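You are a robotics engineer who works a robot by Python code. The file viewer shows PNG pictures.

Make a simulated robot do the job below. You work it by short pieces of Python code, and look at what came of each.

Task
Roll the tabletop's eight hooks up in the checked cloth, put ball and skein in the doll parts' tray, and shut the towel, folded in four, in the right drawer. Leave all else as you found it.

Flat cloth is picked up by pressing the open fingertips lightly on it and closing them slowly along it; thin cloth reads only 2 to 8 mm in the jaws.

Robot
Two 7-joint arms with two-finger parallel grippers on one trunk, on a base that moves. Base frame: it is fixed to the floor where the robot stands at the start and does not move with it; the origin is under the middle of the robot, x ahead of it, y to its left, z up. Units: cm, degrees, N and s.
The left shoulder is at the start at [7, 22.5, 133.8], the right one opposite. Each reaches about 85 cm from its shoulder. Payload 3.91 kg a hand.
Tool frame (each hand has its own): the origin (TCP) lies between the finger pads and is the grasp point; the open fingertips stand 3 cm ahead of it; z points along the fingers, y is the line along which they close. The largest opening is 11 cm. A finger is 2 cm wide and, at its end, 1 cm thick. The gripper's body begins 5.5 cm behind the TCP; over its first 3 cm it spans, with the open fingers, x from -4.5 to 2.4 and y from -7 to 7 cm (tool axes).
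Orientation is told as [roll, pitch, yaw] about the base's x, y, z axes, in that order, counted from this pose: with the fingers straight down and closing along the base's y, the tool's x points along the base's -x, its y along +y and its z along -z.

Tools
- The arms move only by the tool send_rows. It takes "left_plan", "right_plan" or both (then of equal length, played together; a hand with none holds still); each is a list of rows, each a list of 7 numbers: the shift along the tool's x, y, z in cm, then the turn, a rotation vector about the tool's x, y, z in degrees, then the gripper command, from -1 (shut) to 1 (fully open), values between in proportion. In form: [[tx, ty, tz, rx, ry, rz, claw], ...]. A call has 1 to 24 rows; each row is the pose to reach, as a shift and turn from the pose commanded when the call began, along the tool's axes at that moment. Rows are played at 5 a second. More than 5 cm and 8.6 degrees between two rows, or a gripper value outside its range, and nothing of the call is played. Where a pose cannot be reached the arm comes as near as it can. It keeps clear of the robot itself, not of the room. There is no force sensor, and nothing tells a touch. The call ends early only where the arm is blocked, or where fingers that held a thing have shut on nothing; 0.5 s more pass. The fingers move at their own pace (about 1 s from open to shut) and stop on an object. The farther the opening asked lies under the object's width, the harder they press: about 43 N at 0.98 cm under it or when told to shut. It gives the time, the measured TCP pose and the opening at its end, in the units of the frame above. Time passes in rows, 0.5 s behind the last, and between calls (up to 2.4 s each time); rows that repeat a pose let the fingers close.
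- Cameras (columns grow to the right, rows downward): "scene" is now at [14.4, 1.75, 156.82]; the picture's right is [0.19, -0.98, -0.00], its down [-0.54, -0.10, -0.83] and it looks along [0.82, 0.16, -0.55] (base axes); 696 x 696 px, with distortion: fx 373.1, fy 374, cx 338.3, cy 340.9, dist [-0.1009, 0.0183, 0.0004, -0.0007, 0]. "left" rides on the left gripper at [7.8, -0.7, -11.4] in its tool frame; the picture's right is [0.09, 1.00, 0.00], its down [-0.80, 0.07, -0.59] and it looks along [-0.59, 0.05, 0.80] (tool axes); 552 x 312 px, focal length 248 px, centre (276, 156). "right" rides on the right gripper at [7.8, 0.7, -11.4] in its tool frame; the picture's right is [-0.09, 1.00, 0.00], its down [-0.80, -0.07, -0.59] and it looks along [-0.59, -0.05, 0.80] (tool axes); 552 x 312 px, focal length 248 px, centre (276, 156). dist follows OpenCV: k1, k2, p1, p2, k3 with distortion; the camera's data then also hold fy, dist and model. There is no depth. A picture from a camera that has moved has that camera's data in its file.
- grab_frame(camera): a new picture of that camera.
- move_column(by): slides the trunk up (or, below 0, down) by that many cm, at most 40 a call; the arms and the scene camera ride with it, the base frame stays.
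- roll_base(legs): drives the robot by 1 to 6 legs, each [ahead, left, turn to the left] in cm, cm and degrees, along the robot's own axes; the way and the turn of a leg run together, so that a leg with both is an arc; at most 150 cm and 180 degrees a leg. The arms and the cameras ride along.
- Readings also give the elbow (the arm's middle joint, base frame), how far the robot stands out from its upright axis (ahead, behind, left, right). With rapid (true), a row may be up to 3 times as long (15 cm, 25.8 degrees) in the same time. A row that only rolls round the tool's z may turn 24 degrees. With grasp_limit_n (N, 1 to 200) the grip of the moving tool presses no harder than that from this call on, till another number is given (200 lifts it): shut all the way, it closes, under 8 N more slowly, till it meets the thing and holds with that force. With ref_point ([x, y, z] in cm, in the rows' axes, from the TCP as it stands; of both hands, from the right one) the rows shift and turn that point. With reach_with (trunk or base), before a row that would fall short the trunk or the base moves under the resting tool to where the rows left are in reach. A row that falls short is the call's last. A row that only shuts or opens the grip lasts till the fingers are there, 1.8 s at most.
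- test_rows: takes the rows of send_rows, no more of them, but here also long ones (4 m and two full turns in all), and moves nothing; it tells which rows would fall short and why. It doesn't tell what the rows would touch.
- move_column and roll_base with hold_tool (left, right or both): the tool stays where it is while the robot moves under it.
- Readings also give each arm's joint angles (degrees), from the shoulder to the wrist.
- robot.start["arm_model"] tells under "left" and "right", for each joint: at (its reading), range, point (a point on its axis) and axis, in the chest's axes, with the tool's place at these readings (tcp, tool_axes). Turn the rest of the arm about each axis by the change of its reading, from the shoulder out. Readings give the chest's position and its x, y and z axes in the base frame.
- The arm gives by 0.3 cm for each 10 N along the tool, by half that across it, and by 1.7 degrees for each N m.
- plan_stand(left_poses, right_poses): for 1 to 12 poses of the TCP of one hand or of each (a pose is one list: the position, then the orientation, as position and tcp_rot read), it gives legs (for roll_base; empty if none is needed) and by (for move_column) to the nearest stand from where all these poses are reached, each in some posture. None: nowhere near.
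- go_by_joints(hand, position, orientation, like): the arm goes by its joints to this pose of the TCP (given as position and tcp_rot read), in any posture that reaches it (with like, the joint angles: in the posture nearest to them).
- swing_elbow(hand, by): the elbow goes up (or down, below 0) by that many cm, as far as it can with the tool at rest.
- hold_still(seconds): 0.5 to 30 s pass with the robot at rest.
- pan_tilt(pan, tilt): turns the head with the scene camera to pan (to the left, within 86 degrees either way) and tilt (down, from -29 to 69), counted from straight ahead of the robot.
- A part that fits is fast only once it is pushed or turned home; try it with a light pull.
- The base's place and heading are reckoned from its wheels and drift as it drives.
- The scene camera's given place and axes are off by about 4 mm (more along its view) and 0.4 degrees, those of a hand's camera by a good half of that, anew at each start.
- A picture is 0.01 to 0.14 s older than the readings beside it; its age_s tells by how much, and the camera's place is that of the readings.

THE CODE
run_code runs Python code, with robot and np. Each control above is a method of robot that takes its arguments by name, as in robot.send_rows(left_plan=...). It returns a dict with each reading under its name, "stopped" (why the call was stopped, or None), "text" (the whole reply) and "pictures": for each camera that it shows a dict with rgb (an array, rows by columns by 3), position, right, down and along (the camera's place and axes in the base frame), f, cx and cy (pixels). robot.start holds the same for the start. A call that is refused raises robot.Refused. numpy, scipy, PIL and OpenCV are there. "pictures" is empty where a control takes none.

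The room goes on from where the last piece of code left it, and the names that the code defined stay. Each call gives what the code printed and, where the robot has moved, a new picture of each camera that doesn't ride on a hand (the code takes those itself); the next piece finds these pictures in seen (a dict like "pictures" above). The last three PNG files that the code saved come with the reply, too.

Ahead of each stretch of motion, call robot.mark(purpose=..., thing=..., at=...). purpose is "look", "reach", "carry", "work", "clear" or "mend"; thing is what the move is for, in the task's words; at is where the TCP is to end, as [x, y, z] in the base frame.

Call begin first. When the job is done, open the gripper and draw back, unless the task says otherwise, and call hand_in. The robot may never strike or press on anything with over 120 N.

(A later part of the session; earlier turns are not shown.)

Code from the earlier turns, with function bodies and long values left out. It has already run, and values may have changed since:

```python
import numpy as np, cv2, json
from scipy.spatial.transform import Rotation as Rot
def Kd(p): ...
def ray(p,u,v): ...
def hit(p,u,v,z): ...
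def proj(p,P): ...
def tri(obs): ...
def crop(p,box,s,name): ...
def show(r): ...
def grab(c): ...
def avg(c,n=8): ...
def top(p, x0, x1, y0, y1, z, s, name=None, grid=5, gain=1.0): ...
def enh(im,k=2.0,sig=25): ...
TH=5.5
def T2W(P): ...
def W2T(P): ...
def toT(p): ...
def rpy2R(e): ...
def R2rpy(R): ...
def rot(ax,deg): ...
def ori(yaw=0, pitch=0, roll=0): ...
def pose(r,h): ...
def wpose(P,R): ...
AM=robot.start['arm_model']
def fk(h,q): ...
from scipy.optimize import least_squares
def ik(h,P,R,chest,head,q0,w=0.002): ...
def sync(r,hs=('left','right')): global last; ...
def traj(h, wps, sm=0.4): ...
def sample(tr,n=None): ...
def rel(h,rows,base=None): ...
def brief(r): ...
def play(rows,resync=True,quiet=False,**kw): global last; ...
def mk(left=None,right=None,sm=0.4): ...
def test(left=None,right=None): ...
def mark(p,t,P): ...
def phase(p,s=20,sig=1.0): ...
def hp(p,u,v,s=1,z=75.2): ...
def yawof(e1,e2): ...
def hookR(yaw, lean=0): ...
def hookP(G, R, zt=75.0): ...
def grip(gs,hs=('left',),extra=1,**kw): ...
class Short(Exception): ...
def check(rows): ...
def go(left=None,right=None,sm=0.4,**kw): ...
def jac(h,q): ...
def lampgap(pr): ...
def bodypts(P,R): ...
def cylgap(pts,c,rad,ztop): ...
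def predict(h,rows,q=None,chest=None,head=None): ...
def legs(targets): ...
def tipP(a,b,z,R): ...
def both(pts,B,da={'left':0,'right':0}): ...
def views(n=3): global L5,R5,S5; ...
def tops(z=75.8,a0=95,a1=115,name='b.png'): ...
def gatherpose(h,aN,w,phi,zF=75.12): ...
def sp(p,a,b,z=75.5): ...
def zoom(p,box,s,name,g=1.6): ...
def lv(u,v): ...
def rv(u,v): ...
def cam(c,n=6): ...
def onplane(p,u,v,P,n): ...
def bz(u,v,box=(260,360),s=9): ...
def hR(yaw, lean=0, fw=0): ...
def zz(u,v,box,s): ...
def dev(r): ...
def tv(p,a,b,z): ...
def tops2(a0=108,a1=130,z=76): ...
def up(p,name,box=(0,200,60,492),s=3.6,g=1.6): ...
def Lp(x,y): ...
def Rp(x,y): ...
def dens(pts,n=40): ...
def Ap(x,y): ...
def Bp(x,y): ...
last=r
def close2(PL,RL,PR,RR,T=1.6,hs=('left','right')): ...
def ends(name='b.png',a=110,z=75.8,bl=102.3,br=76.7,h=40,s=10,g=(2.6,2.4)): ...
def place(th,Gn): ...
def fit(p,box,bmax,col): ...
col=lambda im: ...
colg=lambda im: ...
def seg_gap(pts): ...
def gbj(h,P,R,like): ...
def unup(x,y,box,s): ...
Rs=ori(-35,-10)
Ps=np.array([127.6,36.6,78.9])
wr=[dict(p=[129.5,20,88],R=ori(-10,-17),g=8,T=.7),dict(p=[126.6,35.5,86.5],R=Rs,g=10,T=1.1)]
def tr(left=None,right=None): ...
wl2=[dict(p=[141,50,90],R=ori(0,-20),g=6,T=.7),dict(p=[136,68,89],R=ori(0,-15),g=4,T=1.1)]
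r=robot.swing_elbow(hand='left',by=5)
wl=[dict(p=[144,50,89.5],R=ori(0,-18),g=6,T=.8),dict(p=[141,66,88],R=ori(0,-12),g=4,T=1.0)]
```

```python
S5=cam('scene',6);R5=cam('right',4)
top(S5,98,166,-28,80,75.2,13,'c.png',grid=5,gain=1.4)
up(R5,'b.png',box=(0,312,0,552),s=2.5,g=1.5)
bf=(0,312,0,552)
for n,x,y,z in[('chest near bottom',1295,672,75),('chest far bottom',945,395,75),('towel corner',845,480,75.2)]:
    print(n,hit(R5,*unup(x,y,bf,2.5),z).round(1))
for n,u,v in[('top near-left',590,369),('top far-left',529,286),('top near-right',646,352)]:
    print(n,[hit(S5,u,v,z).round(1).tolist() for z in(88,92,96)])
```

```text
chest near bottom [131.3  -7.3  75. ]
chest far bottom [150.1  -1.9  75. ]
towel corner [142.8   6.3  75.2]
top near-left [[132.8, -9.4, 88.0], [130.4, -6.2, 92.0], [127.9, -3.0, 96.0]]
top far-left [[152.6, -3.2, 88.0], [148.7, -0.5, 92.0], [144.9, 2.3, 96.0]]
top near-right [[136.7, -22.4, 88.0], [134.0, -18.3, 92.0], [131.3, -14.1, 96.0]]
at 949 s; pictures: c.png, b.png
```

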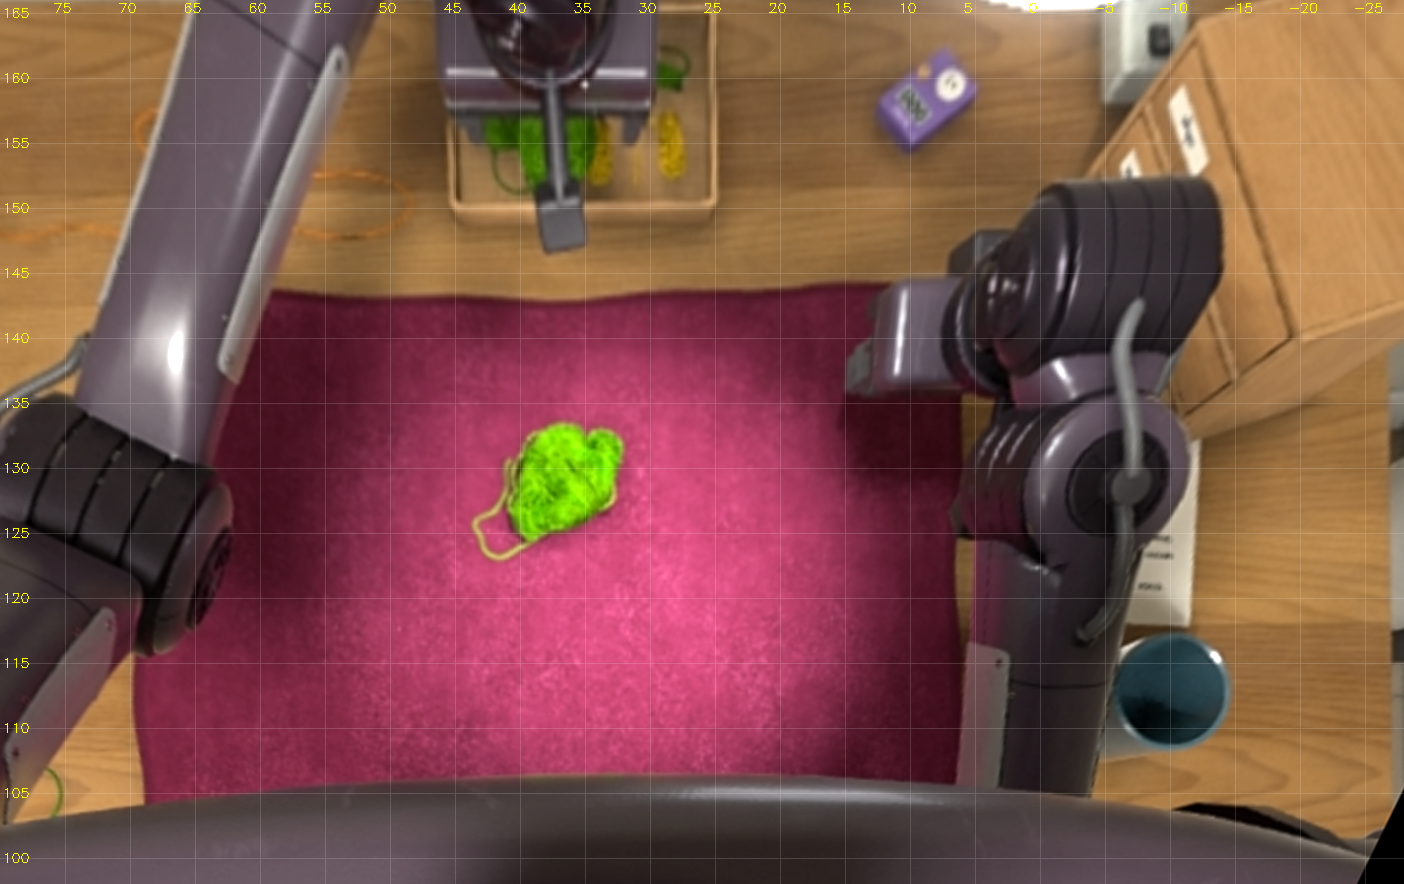

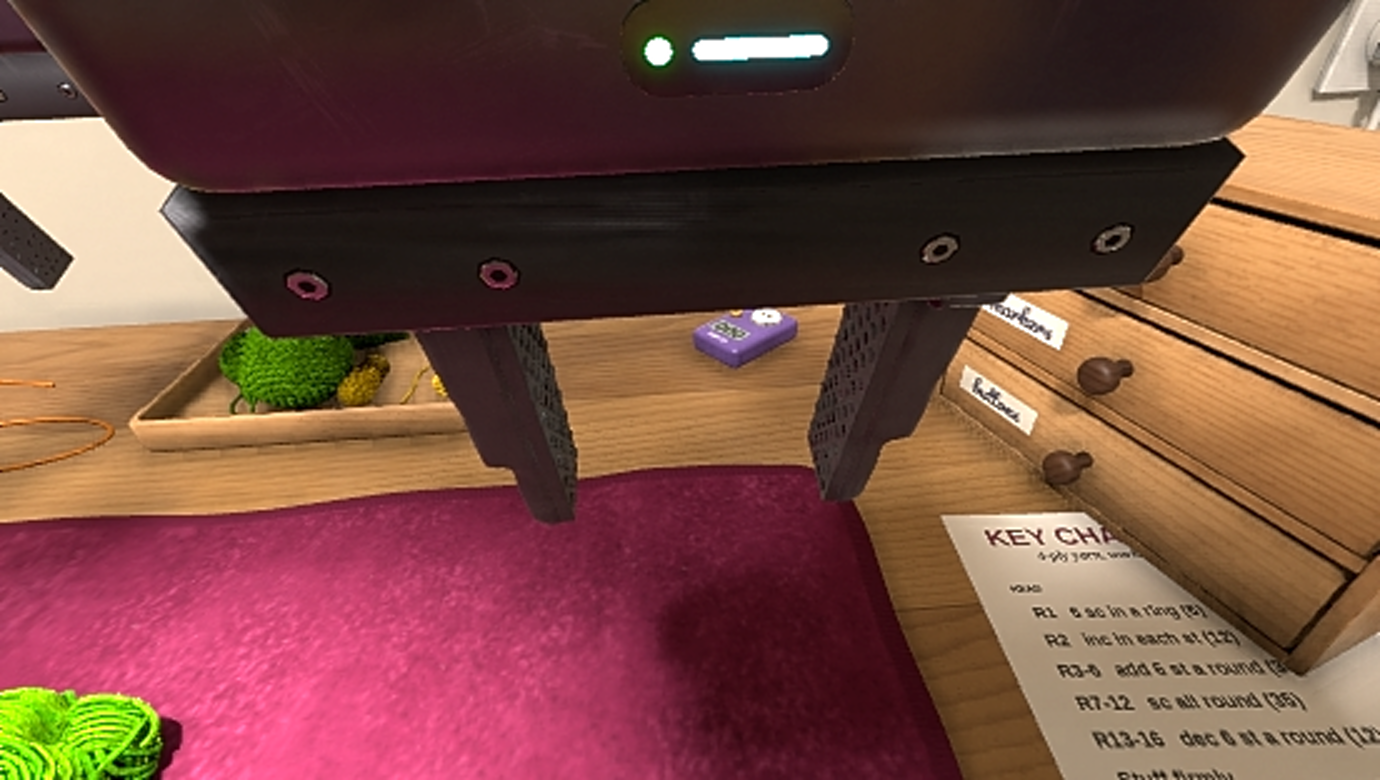

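```python
def segd(p1,p2,q1,q2):
    s=np.linspace(0,1,9)[:,None];A=p1+(p2-p1)*s;B=q1+(q2-q1)*s
    return np.sqrt(((A[:,None]-B[None])**2).sum(-1)).min()
def caps(pts,P,R):
    return [(pts[1],pts[3],6),(pts[3],pts[4],5),(pts[4],pts[5],6),(pts[5],pts[6],6),(P-9*R[:,2]-4*R[:,1],P-9*R[:,2]+4*R[:,1],4.5),(P-11.4*R[:,2]+7.8*R[:,0],P-13*R[:,2]+4*R[:,0],2.5)]
def simfold(stand,paths,q0):
    chest=np.array(stand[:2]+[stand[3]]);hd=stand[2];out={};res={}
    for h in paths:
        q,e=ik(h,paths[h][0][0],paths[h][0][1],chest,hd,np.array(q0[h],float),w=.02)
        out[h]=predict(h,paths[h],q,chest,hd)
        rg=np.array(AM[h]['range']);Q=np.array([o[0] for o in out[h]])
        tr_=min(np.linalg.norm((o[1][3]-chest)[:2]) for o in out[h])
        hb=min(np.linalg.norm((o[1][5]-chest)[:2]) for o in out[h])
        res[h]=dict(err=round(max(o[2] for o in out[h]),1),lamp=round(lampgap(out[h]),1),lim=int(np.minimum(Q-rg[:,0],rg[:,1]-Q).min()),elb_r=int(tr_),wr_r=int(hb),ez=int(min(o[1][3][2] for o in out[h])))
    d=99
    for i in range(len(paths['left'])):
        A=caps(out['left'][i][1],*paths['left'][i][:2]);B=caps(out['right'][i][1],*paths['right'][i][:2])
        d=min(d,min(segd(a[0],a[1],b[0],b[1])-a[2]-b[2] for a in A for b in B))
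    return round(d,1),res,out
prof=[(68.8,75.1,0),(66,79,0),(62,83,0),(56,87,0),(50,90,0),(44,91.5,0),(38,92,0),(31,90,0),(24,87,-3),(18,83.5,-6),(12,79.5,-8),(7.3,76.3,-10)]
def fpaths(pl=-5,pr_=-5):
    return {h:[(tipP(a,b,z,ori(0,p,ro)),ori(0,p,ro),0) for b,z,ro in prof] for h,a,p in(('left',141,pl),('right',105,pr_))}
FP=fpaths()
q0={'left':[30,25,-30,80,0,-85,0],'right':[5,15,-20,100,0,-90,0]}
for hd in(-20,-35,-50):
  for a in(70,78):
    for b in(46,56):
        d,res,out=simfold([a,b,hd,127.],FP,q0);print(hd,a,b,'armgap',d,[list(v.values()) for v in res.values()])
```

```text
-20 70 46 armgap -7.7 [[np.float64(14.8), np.float64(6.8), 1, 33, 62, 104], [np.float64(19.0), np.float64(15.9), 0, 16, 33, 96]]
-20 70 56 armgap -5.0 [[np.float64(22.0), np.float64(8.5), 0, 33, 62, 104], [np.float64(0.6), np.float64(15.9), 0, 16, 33, 97]]
-20 78 46 armgap -11.7 [[np.float64(10.8), np.float64(6.3), 0, 31, 61, 99], [np.float64(9.7), np.float64(15.9), 0, 14, 25, 96]]
-20 78 56 armgap -6.9 [[np.float64(20.2), np.float64(9.2), 0, 30, 61, 99], [np.float64(1.0), np.float64(15.9), 0, 17, 25, 97]]
-35 70 46 armgap -7.9 [[np.float64(9.6), np.float64(6.3), 7, 36, 67, 101], [np.float64(25.6), np.float64(15.9), 0, 14, 27, 97]]
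-35 70 56 armgap -6.6 [[np.float64(15.8), np.float64(7.9), 8, 35, 66, 101], [np.float64(9.8), np.float64(15.9), 0, 15, 32, 97]]
-35 78 46 armgap -11.6 [[np.float64(5.0), np.float64(6.2), 3, 29, 61, 97], [np.float64(16.3), np.float64(15.9), 0, 11, 25, 96]]
-35 78 56 armgap -10.4 [[np.float64(11.6), np.float64(8.0), 3, 28, 61, 97], [np.float64(1.0), np.float64(15.9), 0, 13, 25, 97]]
-50 70 46 armgap -9.5 [[np.float64(4.7), np.float64(5.7), 5, 35, 69, 99], [np.float64(28.8), np.float64(15.9), 0, 10, 21, 99]]
-50 70 56 armgap -6.5 [[np.float64(10.7), np.float64(6.6), 3, 34, 69, 99], [np.float64(17.7), np.float64(15.9), 0, 12, 27, 99]]
-50 78 46 armgap -11.9 [[np.float64(0.3), np.float64(6.4), 1, 28, 61, 97], [np.float64(19.1), np.float64(15.9), 0, 9, 23, 97]]
-50 78 56 armgap -11.6 [[np.float64(6.5), np.float64(7.3), 3, 26, 61, 97], [np.float64(1.5), np.float64(15.9), 0, 11, 25, 97]]
at 949 s; pictures: none, as the robot has not moved
```

```python
prof1=[(68.8,75.1,0),(66.5,79,0),(63,83,0),(59,87,0),(55,89,0)]
prof2=[(19,89,0),(15,84.5,-3),(11,80,-6),(7.3,76.3,-8)]
def simroll(stand,pl,pr_,q0,yl=0,yr=0):
    D=36
    paths={h:[(tipP(a,b,z,ori(y,p,ro)),ori(y,p,ro),0) for b,z,ro in prof1+[(b+D,z,ro) for b,z,ro in prof2]] for h,a,p,y in(('left',141,pl,yl),('right',105,pr_,yr))}
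    d,res,out=simfold(stand,paths,q0)
    lg=min(lampgap([(o[0],o[1]-[0,s,0],0)]) for h in out for o in out[h][4:5] for s in range(0,D+1,4))
    return d,res,out,round(lg,1)
for hd in(-25,-35,-45):
  for a in(68,74,80):
    for b in(72,80,88):
        d,res,out,lg=simroll([a,b,hd,127.],-5,-5,q0);print(hd,a,b,'armgap',d,'lamp',lg,[[float(x) for k,x in v.items() if k!='lamp'] for v in res.values()])
```

```text
-25 68 72 armgap 5.5 lamp 1.3 [[9.1, 2.0, 37.0, 66.0, 113.0], [0.0, 4.0, 20.0, 35.0, 97.0]]
-25 68 80 armgap 9.8 lamp 3.2 [[13.5, 7.0, 35.0, 65.0, 113.0], [0.0, 4.0, 22.0, 36.0, 97.0]]
-25 68 88 armgap 11.9 lamp 4.7 [[18.2, 3.0, 34.0, 64.0, 113.0], [0.0, 5.0, 23.0, 39.0, 97.0]]
-25 74 72 armgap 3.3 lamp 7.3 [[5.3, 7.0, 33.0, 64.0, 103.0], [0.0, 3.0, 22.0, 29.0, 97.0]]
-25 74 80 armgap 8.7 lamp 2.5 [[9.9, 2.0, 35.0, 63.0, 107.0], [0.0, 4.0, 24.0, 31.0, 96.0]]
-25 74 88 armgap 13.5 lamp 4.6 [[14.9, 1.0, 33.0, 62.0, 113.0], [0.0, 3.0, 22.0, 34.0, 96.0]]
-25 80 72 armgap 4.1 lamp 10.1 [[1.7, 5.0, 29.0, 59.0, 99.0], [0.0, 4.0, 26.0, 23.0, 97.0]]
-25 80 80 armgap 8.7 lamp 7.6 [[6.4, 1.0, 30.0, 60.0, 102.0], [0.0, 5.0, 26.0, 25.0, 97.0]]
-25 80 88 armgap 12.8 lamp 4.7 [[12.5, 0.0, 32.0, 61.0, 107.0], [0.0, 4.0, 22.0, 30.0, 97.0]]
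-35 68 72 armgap 1.7 lamp 6.3 [[5.7, 6.0, 38.0, 69.0, 105.0], [0.0, 6.0, 18.0, 35.0, 97.0]]
-35 68 80 armgap 7.6 lamp 2.5 [[10.1, 6.0, 38.0, 68.0, 110.0], [0.0, 6.0, 20.0, 36.0, 97.0]]
-35 68 88 armgap 11.9 lamp 4.1 [[14.9, 7.0, 37.0, 67.0, 113.0], [0.0, 6.0, 21.0, 39.0, 97.0]]
-35 74 72 armgap 1.4 lamp 9.6 [[2.0, 2.0, 32.0, 65.0, 100.0], [0.0, 4.0, 20.0, 29.0, 97.0]]
-35 74 80 armgap 6.6 lamp 7.0 [[6.4, 5.0, 34.0, 66.0, 103.0], [0.0, 4.0, 22.0, 31.0, 97.0]]
-35 74 88 armgap 11.5 lamp 3.2 [[11.5, 2.0, 36.0, 66.0, 108.0], [0.0, 4.0, 22.0, 34.0, 96.0]]
-35 80 72 armgap 2.9 lamp 11.3 [[0.0, 11.0, 28.0, 59.0, 98.0], [0.0, 4.0, 24.0, 23.0, 97.0]]
-35 80 80 armgap 8.0 lamp 9.9 [[3.1, 2.0, 29.0, 60.0, 99.0], [0.0, 4.0, 24.0, 25.0, 97.0]]
-35 80 88 armgap 11.6 lamp 6.5 [[8.3, 6.0, 31.0, 62.0, 102.0], [0.0, 3.0, 21.0, 30.0, 96.0]]
-45 68 72 armgap -0.9 lamp 8.7 [[2.6, 2.0, 37.0, 71.0, 102.0], [0.0, 2.0, 15.0, 35.0, 98.0]]
-45 68 80 armgap 4.5 lamp 5.9 [[6.7, 1.0, 38.0, 71.0, 104.0], [0.0, 8.0, 18.0, 36.0, 99.0]]
-45 68 88 armgap 10.3 lamp 2.6 [[11.4, 3.0, 40.0, 71.0, 112.0], [0.0, 9.0, 20.0, 39.0, 98.0]]
-45 74 72 armgap -0.7 lamp 10.8 [[0.0, 12.0, 31.0, 65.0, 99.0], [0.0, 5.0, 18.0, 29.0, 97.0]]
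-45 74 80 armgap 4.8 lamp 9.4 [[3.1, 8.0, 33.0, 66.0, 100.0], [0.0, 5.0, 20.0, 31.0, 97.0]]
-45 74 88 armgap 9.4 lamp 5.9 [[8.0, 6.0, 35.0, 67.0, 103.0], [0.0, 5.0, 21.0, 34.0, 97.0]]
-45 80 72 armgap 1.2 lamp 12.1 [[0.0, 7.0, 27.0, 59.0, 97.0], [0.0, 4.0, 22.0, 23.0, 97.0]]
-45 80 80 armgap 7.0 lamp 11.3 [[0.1, 11.0, 29.0, 60.0, 98.0], [0.0, 4.0, 22.0, 25.0, 96.0]]
-45 80 88 armgap 10.8 lamp 9.5 [[4.9, 6.0, 31.0, 62.0, 100.0], [0.0, 3.0, 21.0, 30.0, 96.0]]
at 949 s; pictures: none, as the robot has not moved
```

```python
print({k:v for k,v in last.items() if k not in('text','pictures')})
def simroll(stand,pl,pr_,q0,D=42,al=140.6,ar=105.3):
    p1=[(68.8,75.1,0),(66.5,79,0),(63,83.5,0),(59,87.5,0)];p2=[(59-D,87.5,0),(13,82.5,-3),(10,79,-6),(7.3,76.3,-8)]
    paths={h:[(tipP(a,b,z,ori(0,p,ro)),ori(0,p,ro),0) for b,z,ro in p1+[(b+D,z,ro) for b,z,ro in p2]] for h,a,p in(('left',al,pl),('right',ar,pr_))}
    d,res,out=simfold(stand,paths,q0)
    lg=min(lampgap([(o[0],o[1]-[0,s,0],0)]) for h in out for o in out[h][3:4] for s in range(0,D+1,4))
    return d,res,out,round(lg,1)
for ql,qr in(([30,30,-45,80,0,-85,0],[5,15,-20,100,0,-90,0]),([30,50,-70,80,0,-70,40],[10,50,-70,100,0,-70,40])):
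 for hd in(-35,-45):
  for a,b in((72,78),(76,76),(79,73)):
    for z in(122.,130.):
        d,res,out,lg=simroll([a,b,hd,z],-8,-8,{'left':ql,'right':qr});print(hd,a,b,z,'armgap',d,'lamp',lg,[[float(x) for k,x in v.items() if k!='lamp'] for v in res.values()],out['left'][0][0].round().astype(int),out['right'][0][0].round().astype(int))
```

```text
{'stopped': None, 't': 948.7, 'left_position': [141.34, 50.93, 89.45], 'left_tcp_rot': [-0.1, -22.3, 5.6], 'left_width': 8.56, 'left_joint angles': [41.6, -0.8, -30.3, 71.4, -78.8, -80.4, 106.6], 'left_elbow': [108.9, 67.9, 102.1], 'right_position': [128.44, 26.8, 88.96], 'right_tcp_rot': [0.0, -20.0, 6.8], 'right_width': 6.01, 'right_joint angles': [-13.1, 0.6, -0.8, 127.8, -0.4, -94.5, 1.6], 'right_elbow': [88.4, 21.3, 93.8], 'trunk travel left (down, up)': [-73.0, 21.0], 'robot x, y, heading': [83.34, 43.35, 7.1], 'stands out': [60.0, 26.0, 29.0, 28.0], 'chest position': [83.96, 43.6, 123.41], 'chest axes': [[0.9926, 0.1215, -0.0036], [-0.1215, 0.9926, 0.0005], [0.0037, 0.0, 1.0]], 'head pan, tilt': [0.1, 55.1]}
-35 72 78 122.0 armgap 4.8 lamp 11.5 [[0.5, 4.0, 34.0, 66.0, 97.0], [0.0, 2.0, 22.0, 31.0, 92.0]] [ 30   5   3  62  13 -85  17] [  5  -2 -57  96   5 -93  18]
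-35 72 78 130.0 armgap 6.9 lamp 8.1 [[3.5, 2.0, 35.0, 66.0, 106.0], [0.0, 15.0, 21.0, 31.0, 100.0]] [ 33   5   4  45   5 -71  24] [  3  -3 -57  84   8 -80  14]
-35 76 76 122.0 armgap 4.8 lamp 13.0 [[0.0, 11.0, 31.0, 61.0, 94.0], [0.0, 1.0, 23.0, 27.0, 92.0]] [ 21   5   2  75  18 -89  14] [  3   3 -63 102   5 -94  23]
-35 76 76 130.0 armgap 5.7 lamp 10.1 [[0.1, 8.0, 31.0, 61.0, 102.0], [0.0, 14.0, 23.0, 27.0, 100.0]] [ 21   4   5  61   9 -76  21] [  1   2 -63  90  11 -81  17]
-35 79 73 122.0 armgap 3.6 lamp 13.6 [[0.0, 6.0, 29.0, 58.0, 93.0], [0.0, 0.0, 25.0, 23.0, 92.0]] [ 13   6   3  85  20 -92  11] [  3   6 -70 105   6 -94  29]
-35 79 73 130.0 armgap 4.4 lamp 11.1 [[0.0, 15.0, 28.0, 58.0, 101.0], [0.0, 14.0, 24.0, 23.0, 99.0]] [ 13   3   6  73  11 -79  17] [  1   5 -71  92  14 -81  21]
-45 72 78 122.0 armgap 3.6 lamp 12.7 [[0.0, 12.0, 33.0, 66.0, 95.0], [0.0, 3.0, 20.0, 31.0, 92.0]] [ 21   9  14  72  17 -88  12] [  7  -8 -62  89   3 -92  15]
-45 72 78 130.0 armgap 4.6 lamp 9.8 [[0.4, 5.0, 33.0, 66.0, 103.0], [0.0, 14.0, 19.0, 31.0, 100.0]] [ 22   9  16  58   8 -75  19] [  6  -8 -62  77   6 -79  11]
-45 76 76 122.0 armgap 3.1 lamp 13.6 [[0.0, 7.0, 30.0, 61.0, 93.0], [0.0, 2.0, 21.0, 27.0, 92.0]] [ 13   8  13  84  21 -91   9] [  4  -2 -67  97   3 -93  19]
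-45 76 76 130.0 armgap 3.8 lamp 11.0 [[0.0, 19.0, 30.0, 61.0, 101.0], [0.0, 15.0, 21.0, 27.0, 100.0]] [ 13   6  17  71  11 -78  16] [  3  -3 -67  84   9 -80  14]
-45 79 73 122.0 armgap 2.1 lamp 14.0 [[0.0, 3.0, 28.0, 58.0, 92.0], [0.0, 1.0, 22.0, 23.0, 92.0]] [  5   7  15  93  23 -93   7] [  4   0 -74 100   4 -94  25]
-45 79 73 130.0 armgap 2.4 lamp 11.8 [[0.0, 16.0, 27.0, 58.0, 100.0], [0.0, 14.0, 22.0, 23.0, 100.0]] [  5   3  19  81  13 -80  13] [  2   0 -74  87  12 -81  18]
-35 72 78 122.0 armgap 5.9 lamp 11.7 [[0.5, 5.0, 35.0, 66.0, 97.0], [0.0, 2.0, 20.0, 31.0, 92.0]] [ 30   7   4  62  -6 -86  34] [  4  -2 -55  96  -5 -93  25]
-35 72 78 130.0 armgap 9.2 lamp 8.3 [[3.5, 3.0, 36.0, 66.0, 106.0], [0.0, 14.0, 20.0, 31.0, 100.0]] [ 34  11  -2  44 -17 -70  48] [  6  -1 -56  84 -11 -80  32]
-35 76 76 122.0 armgap 5.2 lamp 13.1 [[0.0, 11.0, 31.0, 61.0, 94.0], [0.0, 1.0, 22.0, 27.0, 91.0]] [ 20   6   4  76   0 -90  29] [  2   3 -61 102  -2 -94  28]
-35 76 76 130.0 armgap 8.2 lamp 10.4 [[0.1, 8.0, 33.0, 61.0, 103.0], [0.0, 14.0, 22.0, 27.0, 99.0]] [ 21   9   2  61 -14 -76  44] [  3   4 -62  90  -8 -81  35]
-35 79 73 122.0 armgap 3.7 lamp 13.7 [[0.0, 7.0, 29.0, 58.0, 93.0], [0.0, 0.0, 23.0, 23.0, 91.0]] [ 12   5   6  86   4 -92  24] [  2   5 -68 105  -1 -94  34]
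-35 79 73 130.0 armgap 6.6 lamp 11.3 [[0.0, 18.0, 30.0, 58.0, 101.0], [0.0, 14.0, 25.0, 23.0, 100.0]] [ 12   8   6  73 -12 -79  40] [  3   6 -69  92  -4 -82  38]
-45 72 78 122.0 armgap 4.0 lamp 12.9 [[0.0, 12.0, 34.0, 66.0, 95.0], [0.0, 3.0, 18.0, 31.0, 92.0]] [ 20  10  16  73  -1 -89  27] [  7  -8 -60  89  -8 -92  23]
-45 72 78 130.0 armgap 7.3 lamp 10.0 [[0.4, 5.0, 35.0, 66.0, 103.0], [0.0, 13.0, 19.0, 31.0, 100.0]] [ 22  15  13  58 -18 -74  45] [  9  -7 -62  76 -12 -79  29]
-45 76 76 122.0 armgap 3.3 lamp 13.6 [[0.0, 7.0, 30.0, 61.0, 93.0], [0.0, 1.0, 19.0, 27.0, 92.0]] [ 12   8  17  85   4 -91  23] [  4  -3 -65  96  -6 -93  26]
-45 76 76 130.0 armgap 6.1 lamp 11.2 [[0.0, 19.0, 31.0, 61.0, 101.0], [0.0, 14.0, 20.0, 27.0, 100.0]] [ 12  10  16  71 -13 -78  40] [  6  -2 -67  84 -10 -80  32]
-45 79 73 122.0 armgap 1.9 lamp 14.0 [[0.0, 4.0, 28.0, 58.0, 92.0], [0.0, 1.0, 20.0, 23.0, 91.0]] [  4   6  19  94   8 -93  18] [  3   0 -72 100  -4 -94  31]
-45 79 73 130.0 armgap 4.4 lamp 11.9 [[0.0, 16.0, 28.0, 58.0, 100.0], [0.0, 14.0, 22.0, 23.0, 99.0]] [  4   7  20  81 -10 -80  35] [  5   1 -73  87  -7 -81  35]
at 949 s; pictures: none, as the robot has not moved
```

```python
chest=W2T(last['chest position']);hd=last['robot x, y, heading'][2]-TH
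Pl=np.array([141.,66,91.]);Rl=rot('z',36.6)@ori(0,-10)
def ikw(h,P,R,chest,head,q0,W):
    Rc=rot('z',head);Pc=Rc.T@(np.array(P)-np.array(chest));Rr=Rc.T@R
    rg=np.array(AM[h]['range']);lo=rg[:,0]+2;hi=rg[:,1]-2;q0=np.array(q0,float)
    def f(q):
        p,r,_=fk(h,q);return np.r_[p-Pc,Rot.from_matrix(r@Rr.T).as_rotvec()*30,np.array(W)*(q-q0)]
    s=least_squares(f,np.clip(q0,lo+.01,hi-.01),bounds=(lo,hi),max_nfev=200)
    return s.x,np.linalg.norm(s.fun[:6])
Wq=[0,.01,0,0,.01,0,0]
ql,e=ikw('left',Pl,Rl,chest,hd,[20,18,-5,90,0,-95,30],Wq);print(ql.round(),e)
qa=np.array(last['left_joint angles'])
for s in np.linspace(0,1,7):
    p,r,pts=fk('left',qa+(ql-qa)*s);Rc=rot('z',hd);print((Rc@p+chest).round(1),(Rc@pts[3]+chest).round(0),(Rc@pts[5]+chest).round(0))
```

```text
[  19.    7.    2.   96.    3. -107.   29.] 0.0017449685601336363
[145.4  37.3  89.9] [115.  57. 102.] [138.  37. 107.]
[147.5  40.6  90.9] [114.  58. 101.] [139.  40. 108.]
[148.6  45.1  91.5] [112.  59. 100.] [141.  43. 109.]
[148.4  50.5  91.8] [110.  60.  99.] [141.  48. 109.]
[147.   56.1  91.6] [109.  60.  98.] [141.  53. 110.]
[144.4  61.4  91.3] [107.  61.  97.] [140.  58. 110.]
[141.  66.  91.] [105.  62.  96.] [138.  64. 110.]
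at 949 s; pictures: none, as the robot has not moved
```

```python
mark('clear','ball',Pl)
r=gbj('left',Pl,Rl,ql)
mark('reach','skein',Ps)
r=go(right=wr,resync=False)
R5=cam('right',4);up(R5,'b.png',box=(0,220,100,452),s=3.5,g=1.3)
S5=cam('scene',6);top(S5,146,167,22,48,77.0,40,'c.png',grid=2,gain=1.5)
```

```text
left [141.03  66.02  90.98] rpy [ 0.4 -9.9 36.5] w 8.56 q [18.6, 7.2, 1.4, 97.3, 2.7, -107.8, 29.4] elb [105.  62.  96.]
right [130.39  14.43  88.99] rpy [  0.  -20.    1.4] w 6.01 q [-13.0, 0.6, -0.8, 127.7, -0.4, -94.6, 1.6] elb [90. 13. 94.]
t 951.9 chest [ 87.68  35.44 123.4 ] head 1.6 stopped None
left [141.02  66.    90.98] rpy [ 0.3 -9.9 36.5] w 8.56 q [18.5, 7.1, 1.4, 97.5, 2.7, -107.8, 29.4] elb [105.  62.  96.]
right [126.61  35.57  86.47] rpy [  5.8  -8.  -35.3] w 10.01 q [7.1, 8.3, -45.9, 112.5, 14.0, -104.9, 69.2] elb [100.  10.  94.]
t 954.7 chest [ 87.71  35.5  123.4 ] head 1.6 stopped None
at 955 s; pictures: scene, b.png, c.png
```

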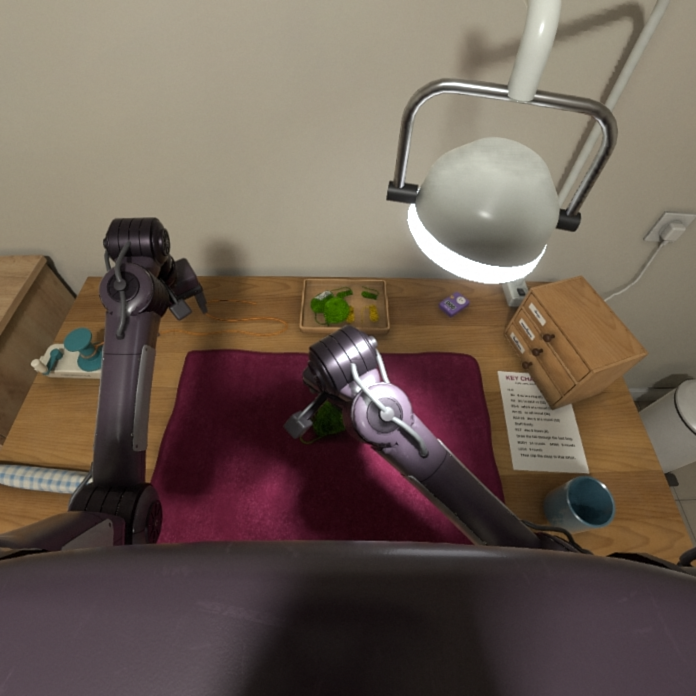

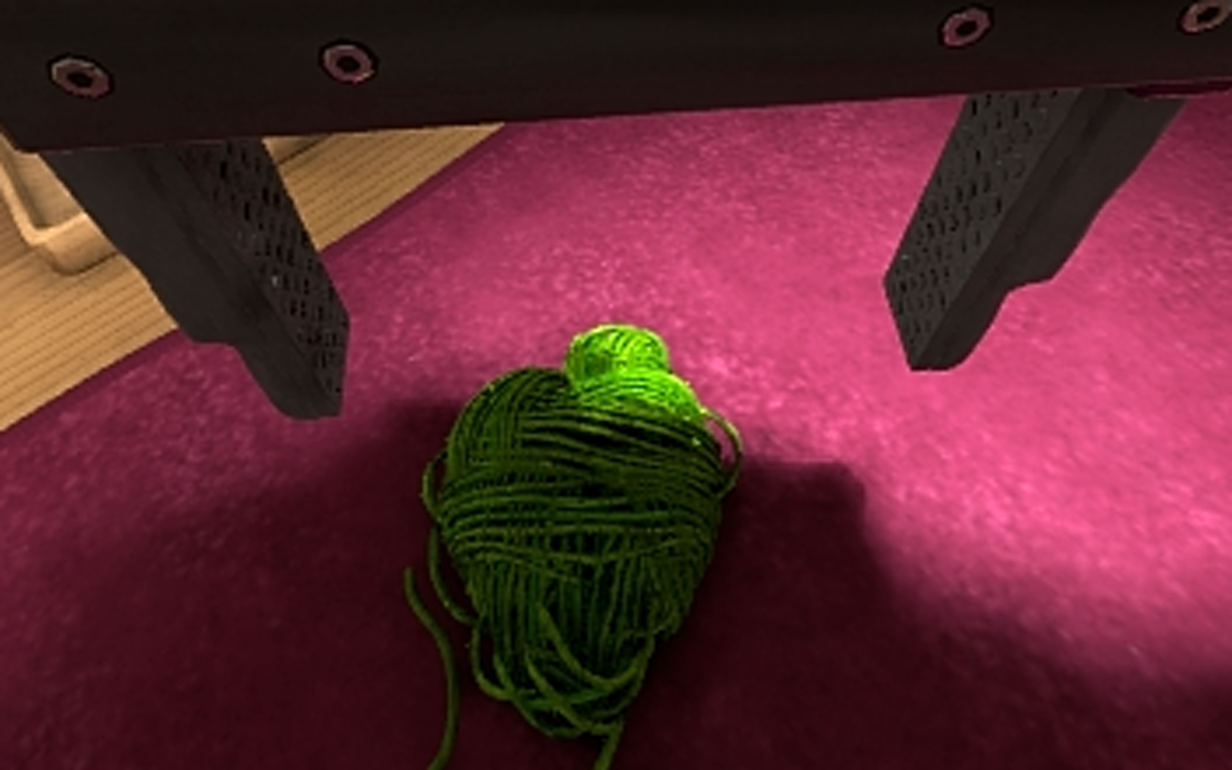

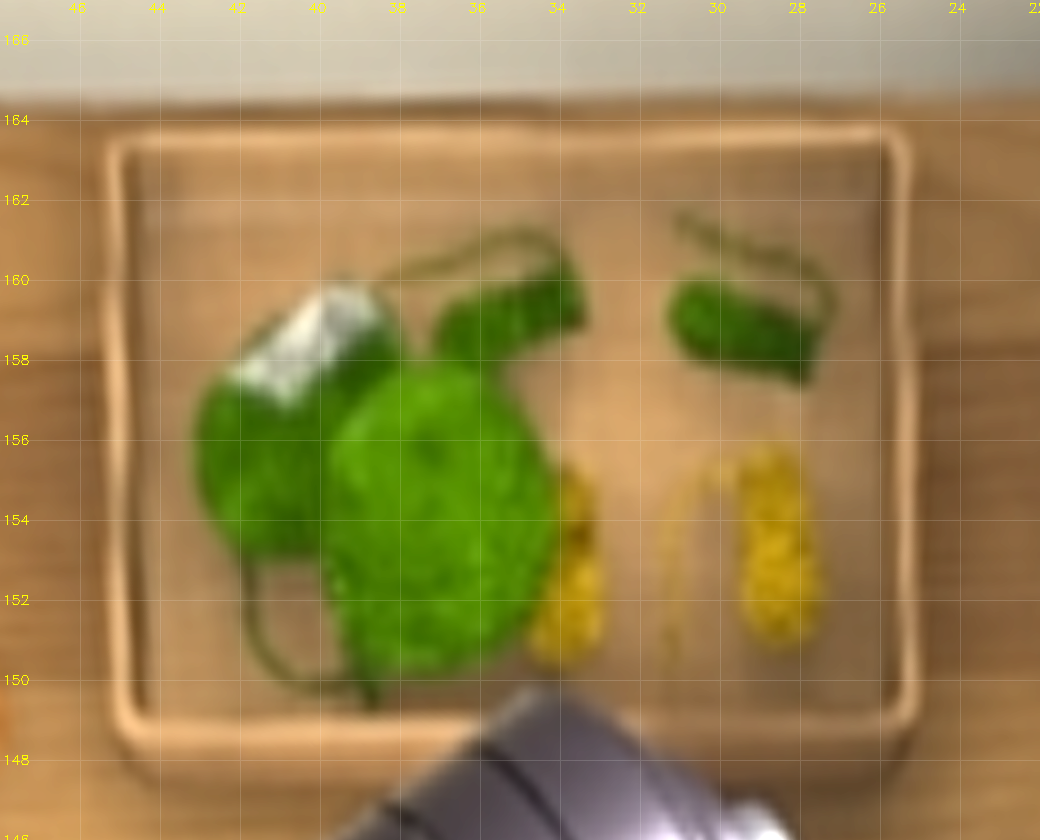

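```python
Sb=S5
b2=(0,220,100,452)
pl_,pr__=[hit(R5,*unup(x,y,b2,3.5),77.3) for x,y in((442,510),(722,490))]
pn,pf=[hit(R5,*unup(x,y,b2,3.5),z) for x,y,z in((570,735,76.5),(615,325,77.3))]
print(pl_,pr__,pn,pf,np.linalg.norm(pl_-pr__))
c=(pl_+pr__)/2;print(c)
Ps=np.array([c[0]-.35,c[1]+.1,78.9])
mark('reach','skein',Ps)
r=go(right=[dict(p=Ps+[-.6,0,4],R=Rs,g=9.6,T=.5),dict(p=Ps,R=Rs,g=9.2,T=.7)],resync=False)
r=grip([4.2],('right',),0,grasp_limit_n=12)
R5=cam('right',4);up(R5,'b.png',box=(0,220,100,452),s=3.5,g=1.8)
```

```text
[130.54  39.65  77.3 ] [126.33  34.34  77.3 ] [124.87  40.2   76.5 ] [131.89  33.06  77.3 ] 6.783042082027786
[128.43  36.99  77.3 ]
left [141.03  66.01  90.99] rpy [ 0.3 -9.9 36.5] w 8.56 q [18.5, 7.1, 1.4, 97.5, 2.7, -107.8, 29.4] elb [105.  62.  96.]
right [128.05  37.11  78.89] rpy [  5.7  -8.4 -35.3] w 9.11 q [6.0, 5.8, -46.4, 99.3, 14.3, -92.5, 68.7] elb [99. 12. 94.]
t 956.9 chest [ 87.7   35.52 123.4 ] head 1.6 stopped None
!! t: 961.0
left_position: [134.05, 79.22, 90.99]
left_tcp_rot: [0.3, -9.9, 42.0]
left_width: 8.56
left_joint angles: [18.5, 7.1, 1.4, 97.5, 2.7, -107.8, 29.4]
left_elbow: [98.5, 71.9, 95.8]
right_position: [123.93, 49.23, 78.86]
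right_tcp_rot: [5.7, -8.2, -29.7]
right_width: 4.12
right_joint angles: [5.9, 5.6, -46.2, 99.2, 14.3, -92.4, 68.4]
right_elbow: [97.8, 21.2, 93.7]
right joints allow a turn about the tool's z of: [160.0, -310.0]
trunk travel left (down, up): [-72.9, 21.1]
robot x, y, heading: [83.34, 43.35, 7.1]
stands out: [59.0, 26.0, 35.0, 31.0]
chest position: [83.9, 43.76, 123.4]
chest axes: [[0.9926, 0.1215, -0.0033], [-0.1215, 0.9926, -0.0008], [0.0032, 0.0012, 1.0]]
head pan, t {'right': np.float64(0.05080923775060693)}
left [141.03  66.01  90.99] rpy [ 0.3 -9.9 36.5] w 8.56 q [18.5, 7.1, 1.4, 97.5, 2.7, -107.8, 29.4] elb [105.  62.  96.]
right [128.08  37.13  78.86] rpy [  5.7  -8.2 -35.2] w 4.12 q [5.9, 5.6, -46.2, 99.2, 14.3, -92.4, 68.4] elb [99. 12. 94.]
t 961.0 chest [ 87.71  35.52 123.4 ] head 1.6 stopped stopped in row 1 (right hand): the held thing left the tool; the commanded pose is now the measured one
at 961 s; pictures: scene, b.png
```

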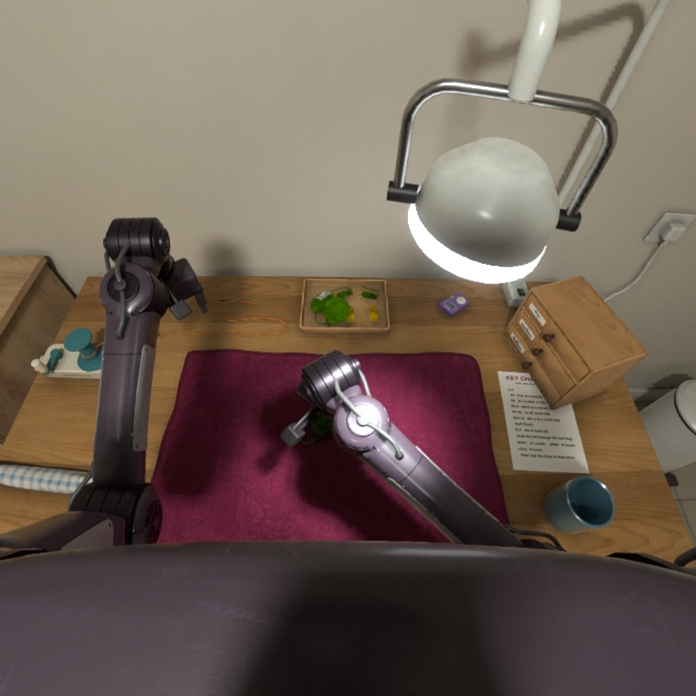

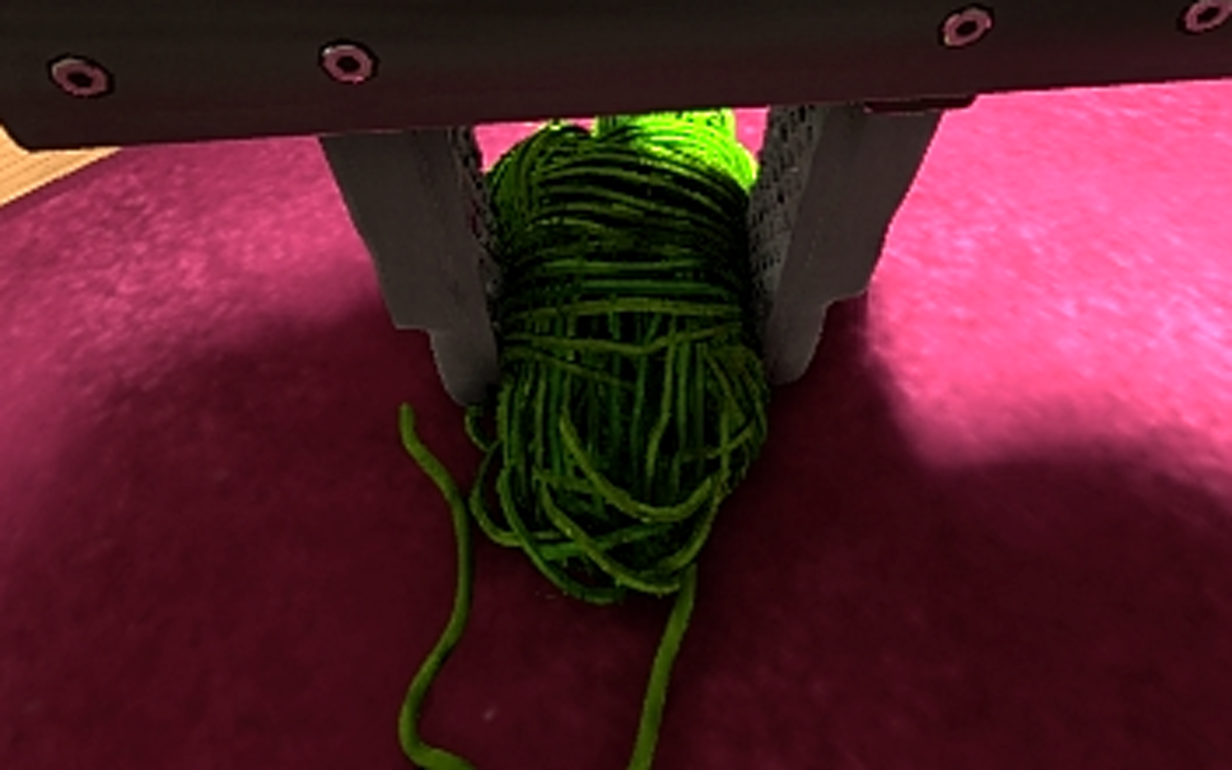

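```python
r=grip([3.3],('right',),0,quiet=True)
mark('carry','skein',[156,30.2,80.5])
r=go(right=[dict(p=Ps+[.5,-.3,5],R=Rs,g=3.3,T=.7),dict(p=[133,35.5,90],R=ori(-25,-15),T=.7),dict(p=[142,32.5,92.5],R=ori(-5,-20),T=.9)],resync=False)
R5=cam('right',4);up(R5,'b.png',box=(0,220,100,452),s=3.5,g=1.5)
L5=cam('left',3);up(L5,'a.png',box=(0,312,0,552),s=2.5,g=1.5)
S5=cam('scene',6);zoom(S5,(290,230,440,430),6,'c.png')
```

```text
left [141.03  66.01  90.99] rpy [ 0.3 -9.9 36.5] w 8.56 q [18.4, 7.2, 1.4, 97.6, 2.7, -107.9, 29.4] elb [105.  62.  96.]
right [142.03  32.47  92.49] rpy [  1.7 -20.1  -5.4] w 3.38 q [21.3, 0.0, -28.7, 98.3, -0.6, -99.4, 35.8] elb [107.  14.  96.]
t 965.1 chest [ 87.78  35.51 123.39] head 1.6 stopped None
at 966 s; pictures: scene, b.png, a.png, c.png
```

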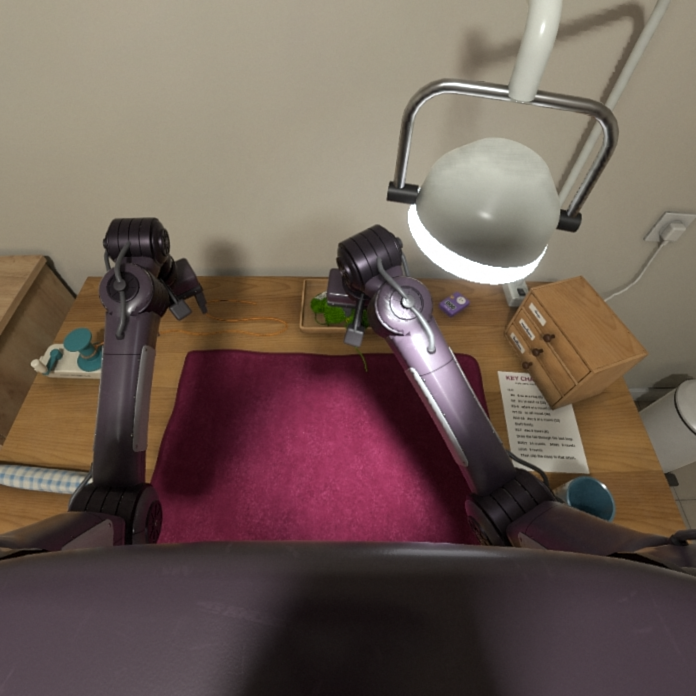

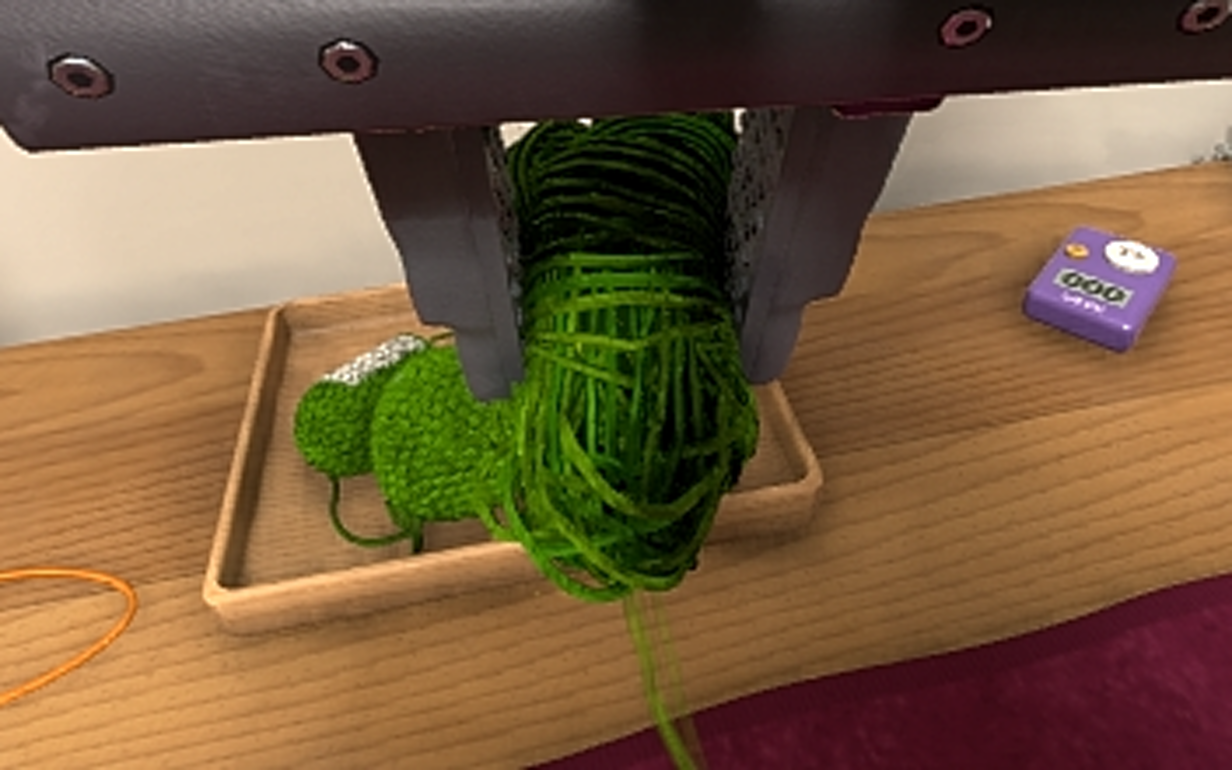

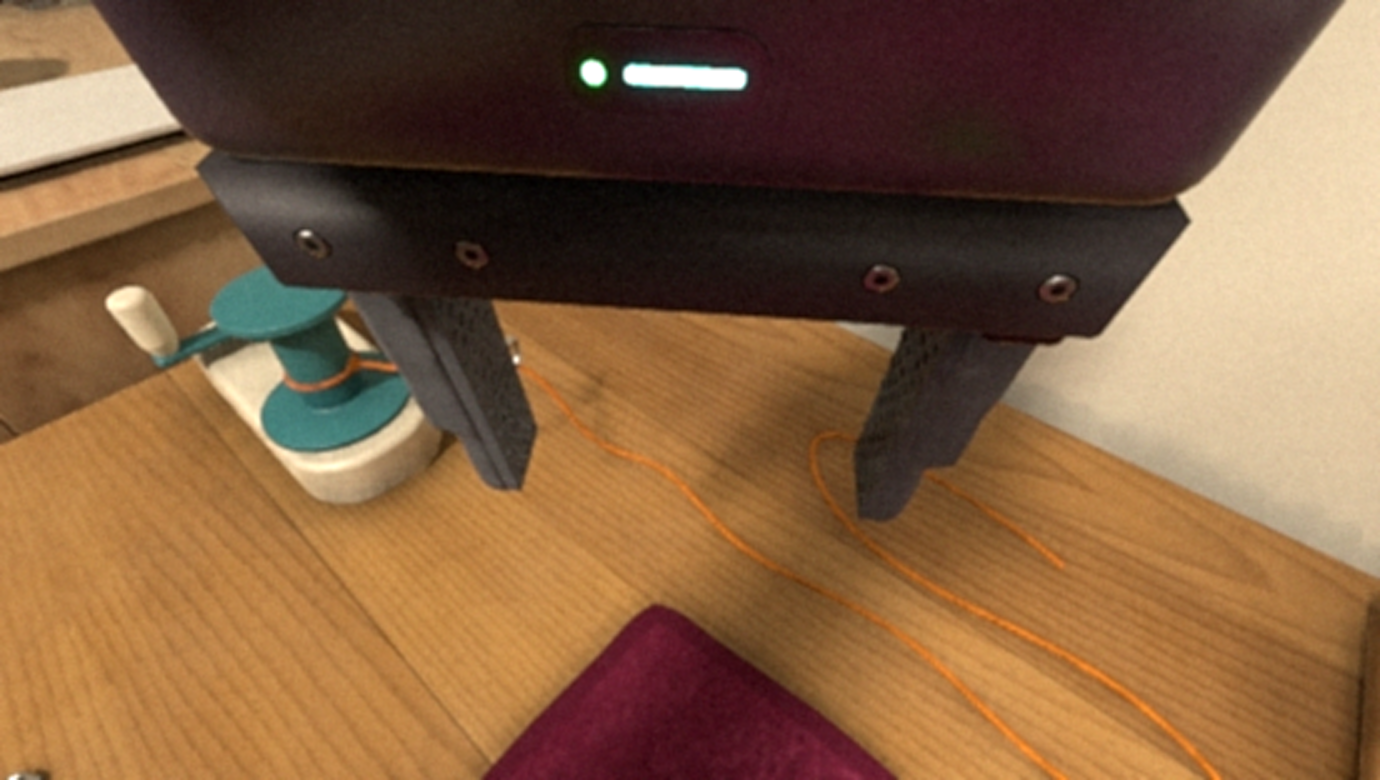

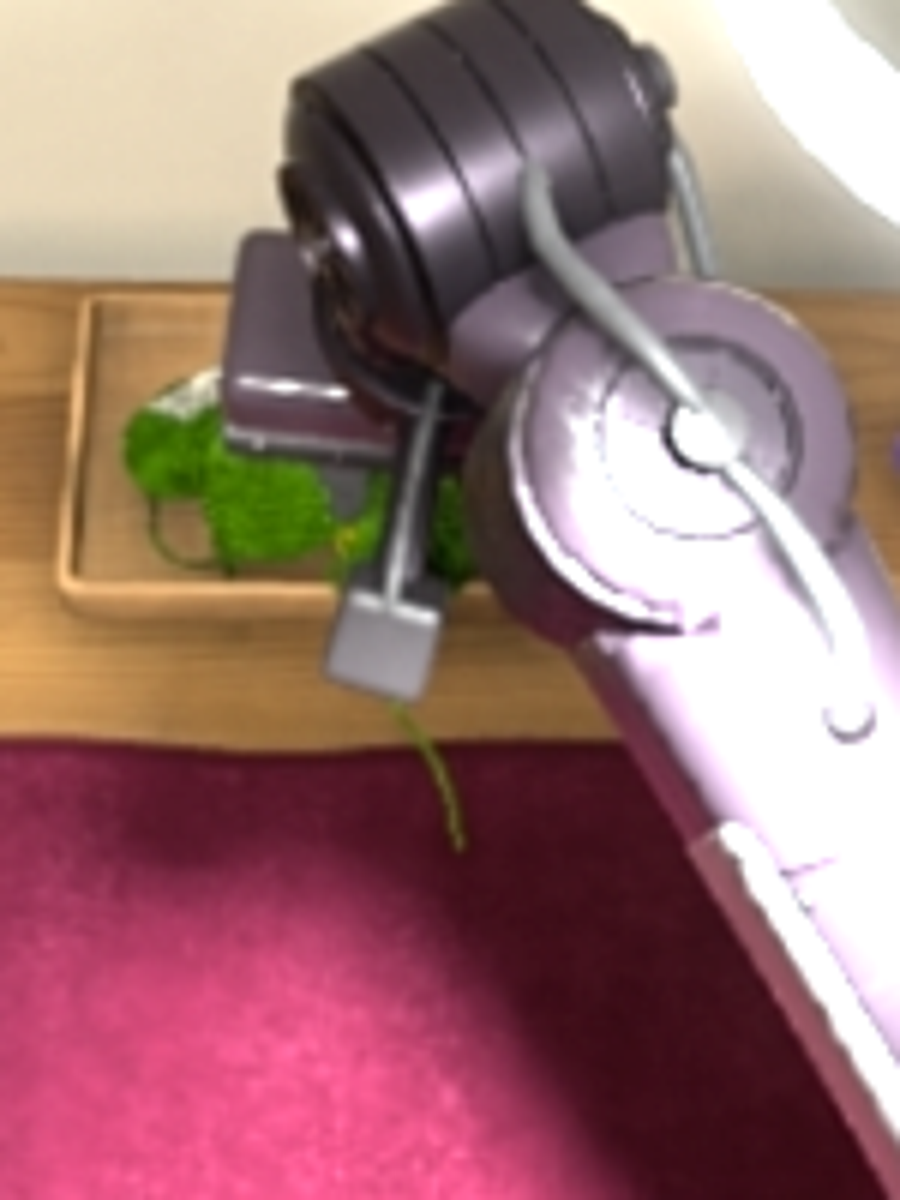

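```python
Rk=ori(0,-18)
w=[dict(p=[148,31.5,96.5],R=ori(0,-24),g=3.3,T=.7),dict(p=[157.5,30.6,95.5],R=ori(0,-28),T=1.1),dict(p=[158.3,30.4,92],R=ori(0,-28),T=.9),dict(p=[157.5,30.2,87],R=ori(0,-24),T=.9),dict(p=[156.2,30,83.5],R=ori(0,-20),T=.7)]
tr(None,w+[dict(p=[155.6,29.9,81],R=Rk,T=.6)])
r=go(right=w,resync=False)
R5=cam('right',4);up(R5,'b.png',box=(0,220,100,452),s=3.5,g=1.5)
S5=cam('scene',6);zoom(S5,(290,230,440,380),6,'c.png')
```

```text
ok right 11.4 [42.0, -6.0, -19.0, 46.0, -5.0, -71.0, 26.0] elb [116.0, 18.0, 102.0] wr [150.0, 30.0, 99.0]
left [141.04  66.01  90.99] rpy [ 0.3 -9.9 36.5] w 8.56 q [18.4, 7.1, 1.4, 97.8, 2.7, -107.9, 29.4] elb [105.  62.  96.]
right [156.16  29.9   83.57] rpy [ -0.2 -20.   -0. ] w 3.38 q [40.3, -5.4, -19.5, 53.2, -4.1, -74.0, 25.4] elb [115.  17. 102.]
t 972.0 chest [ 87.86  35.51 123.39] head 1.6 stopped None
at 972 s; pictures: scene, b.png, c.png
```

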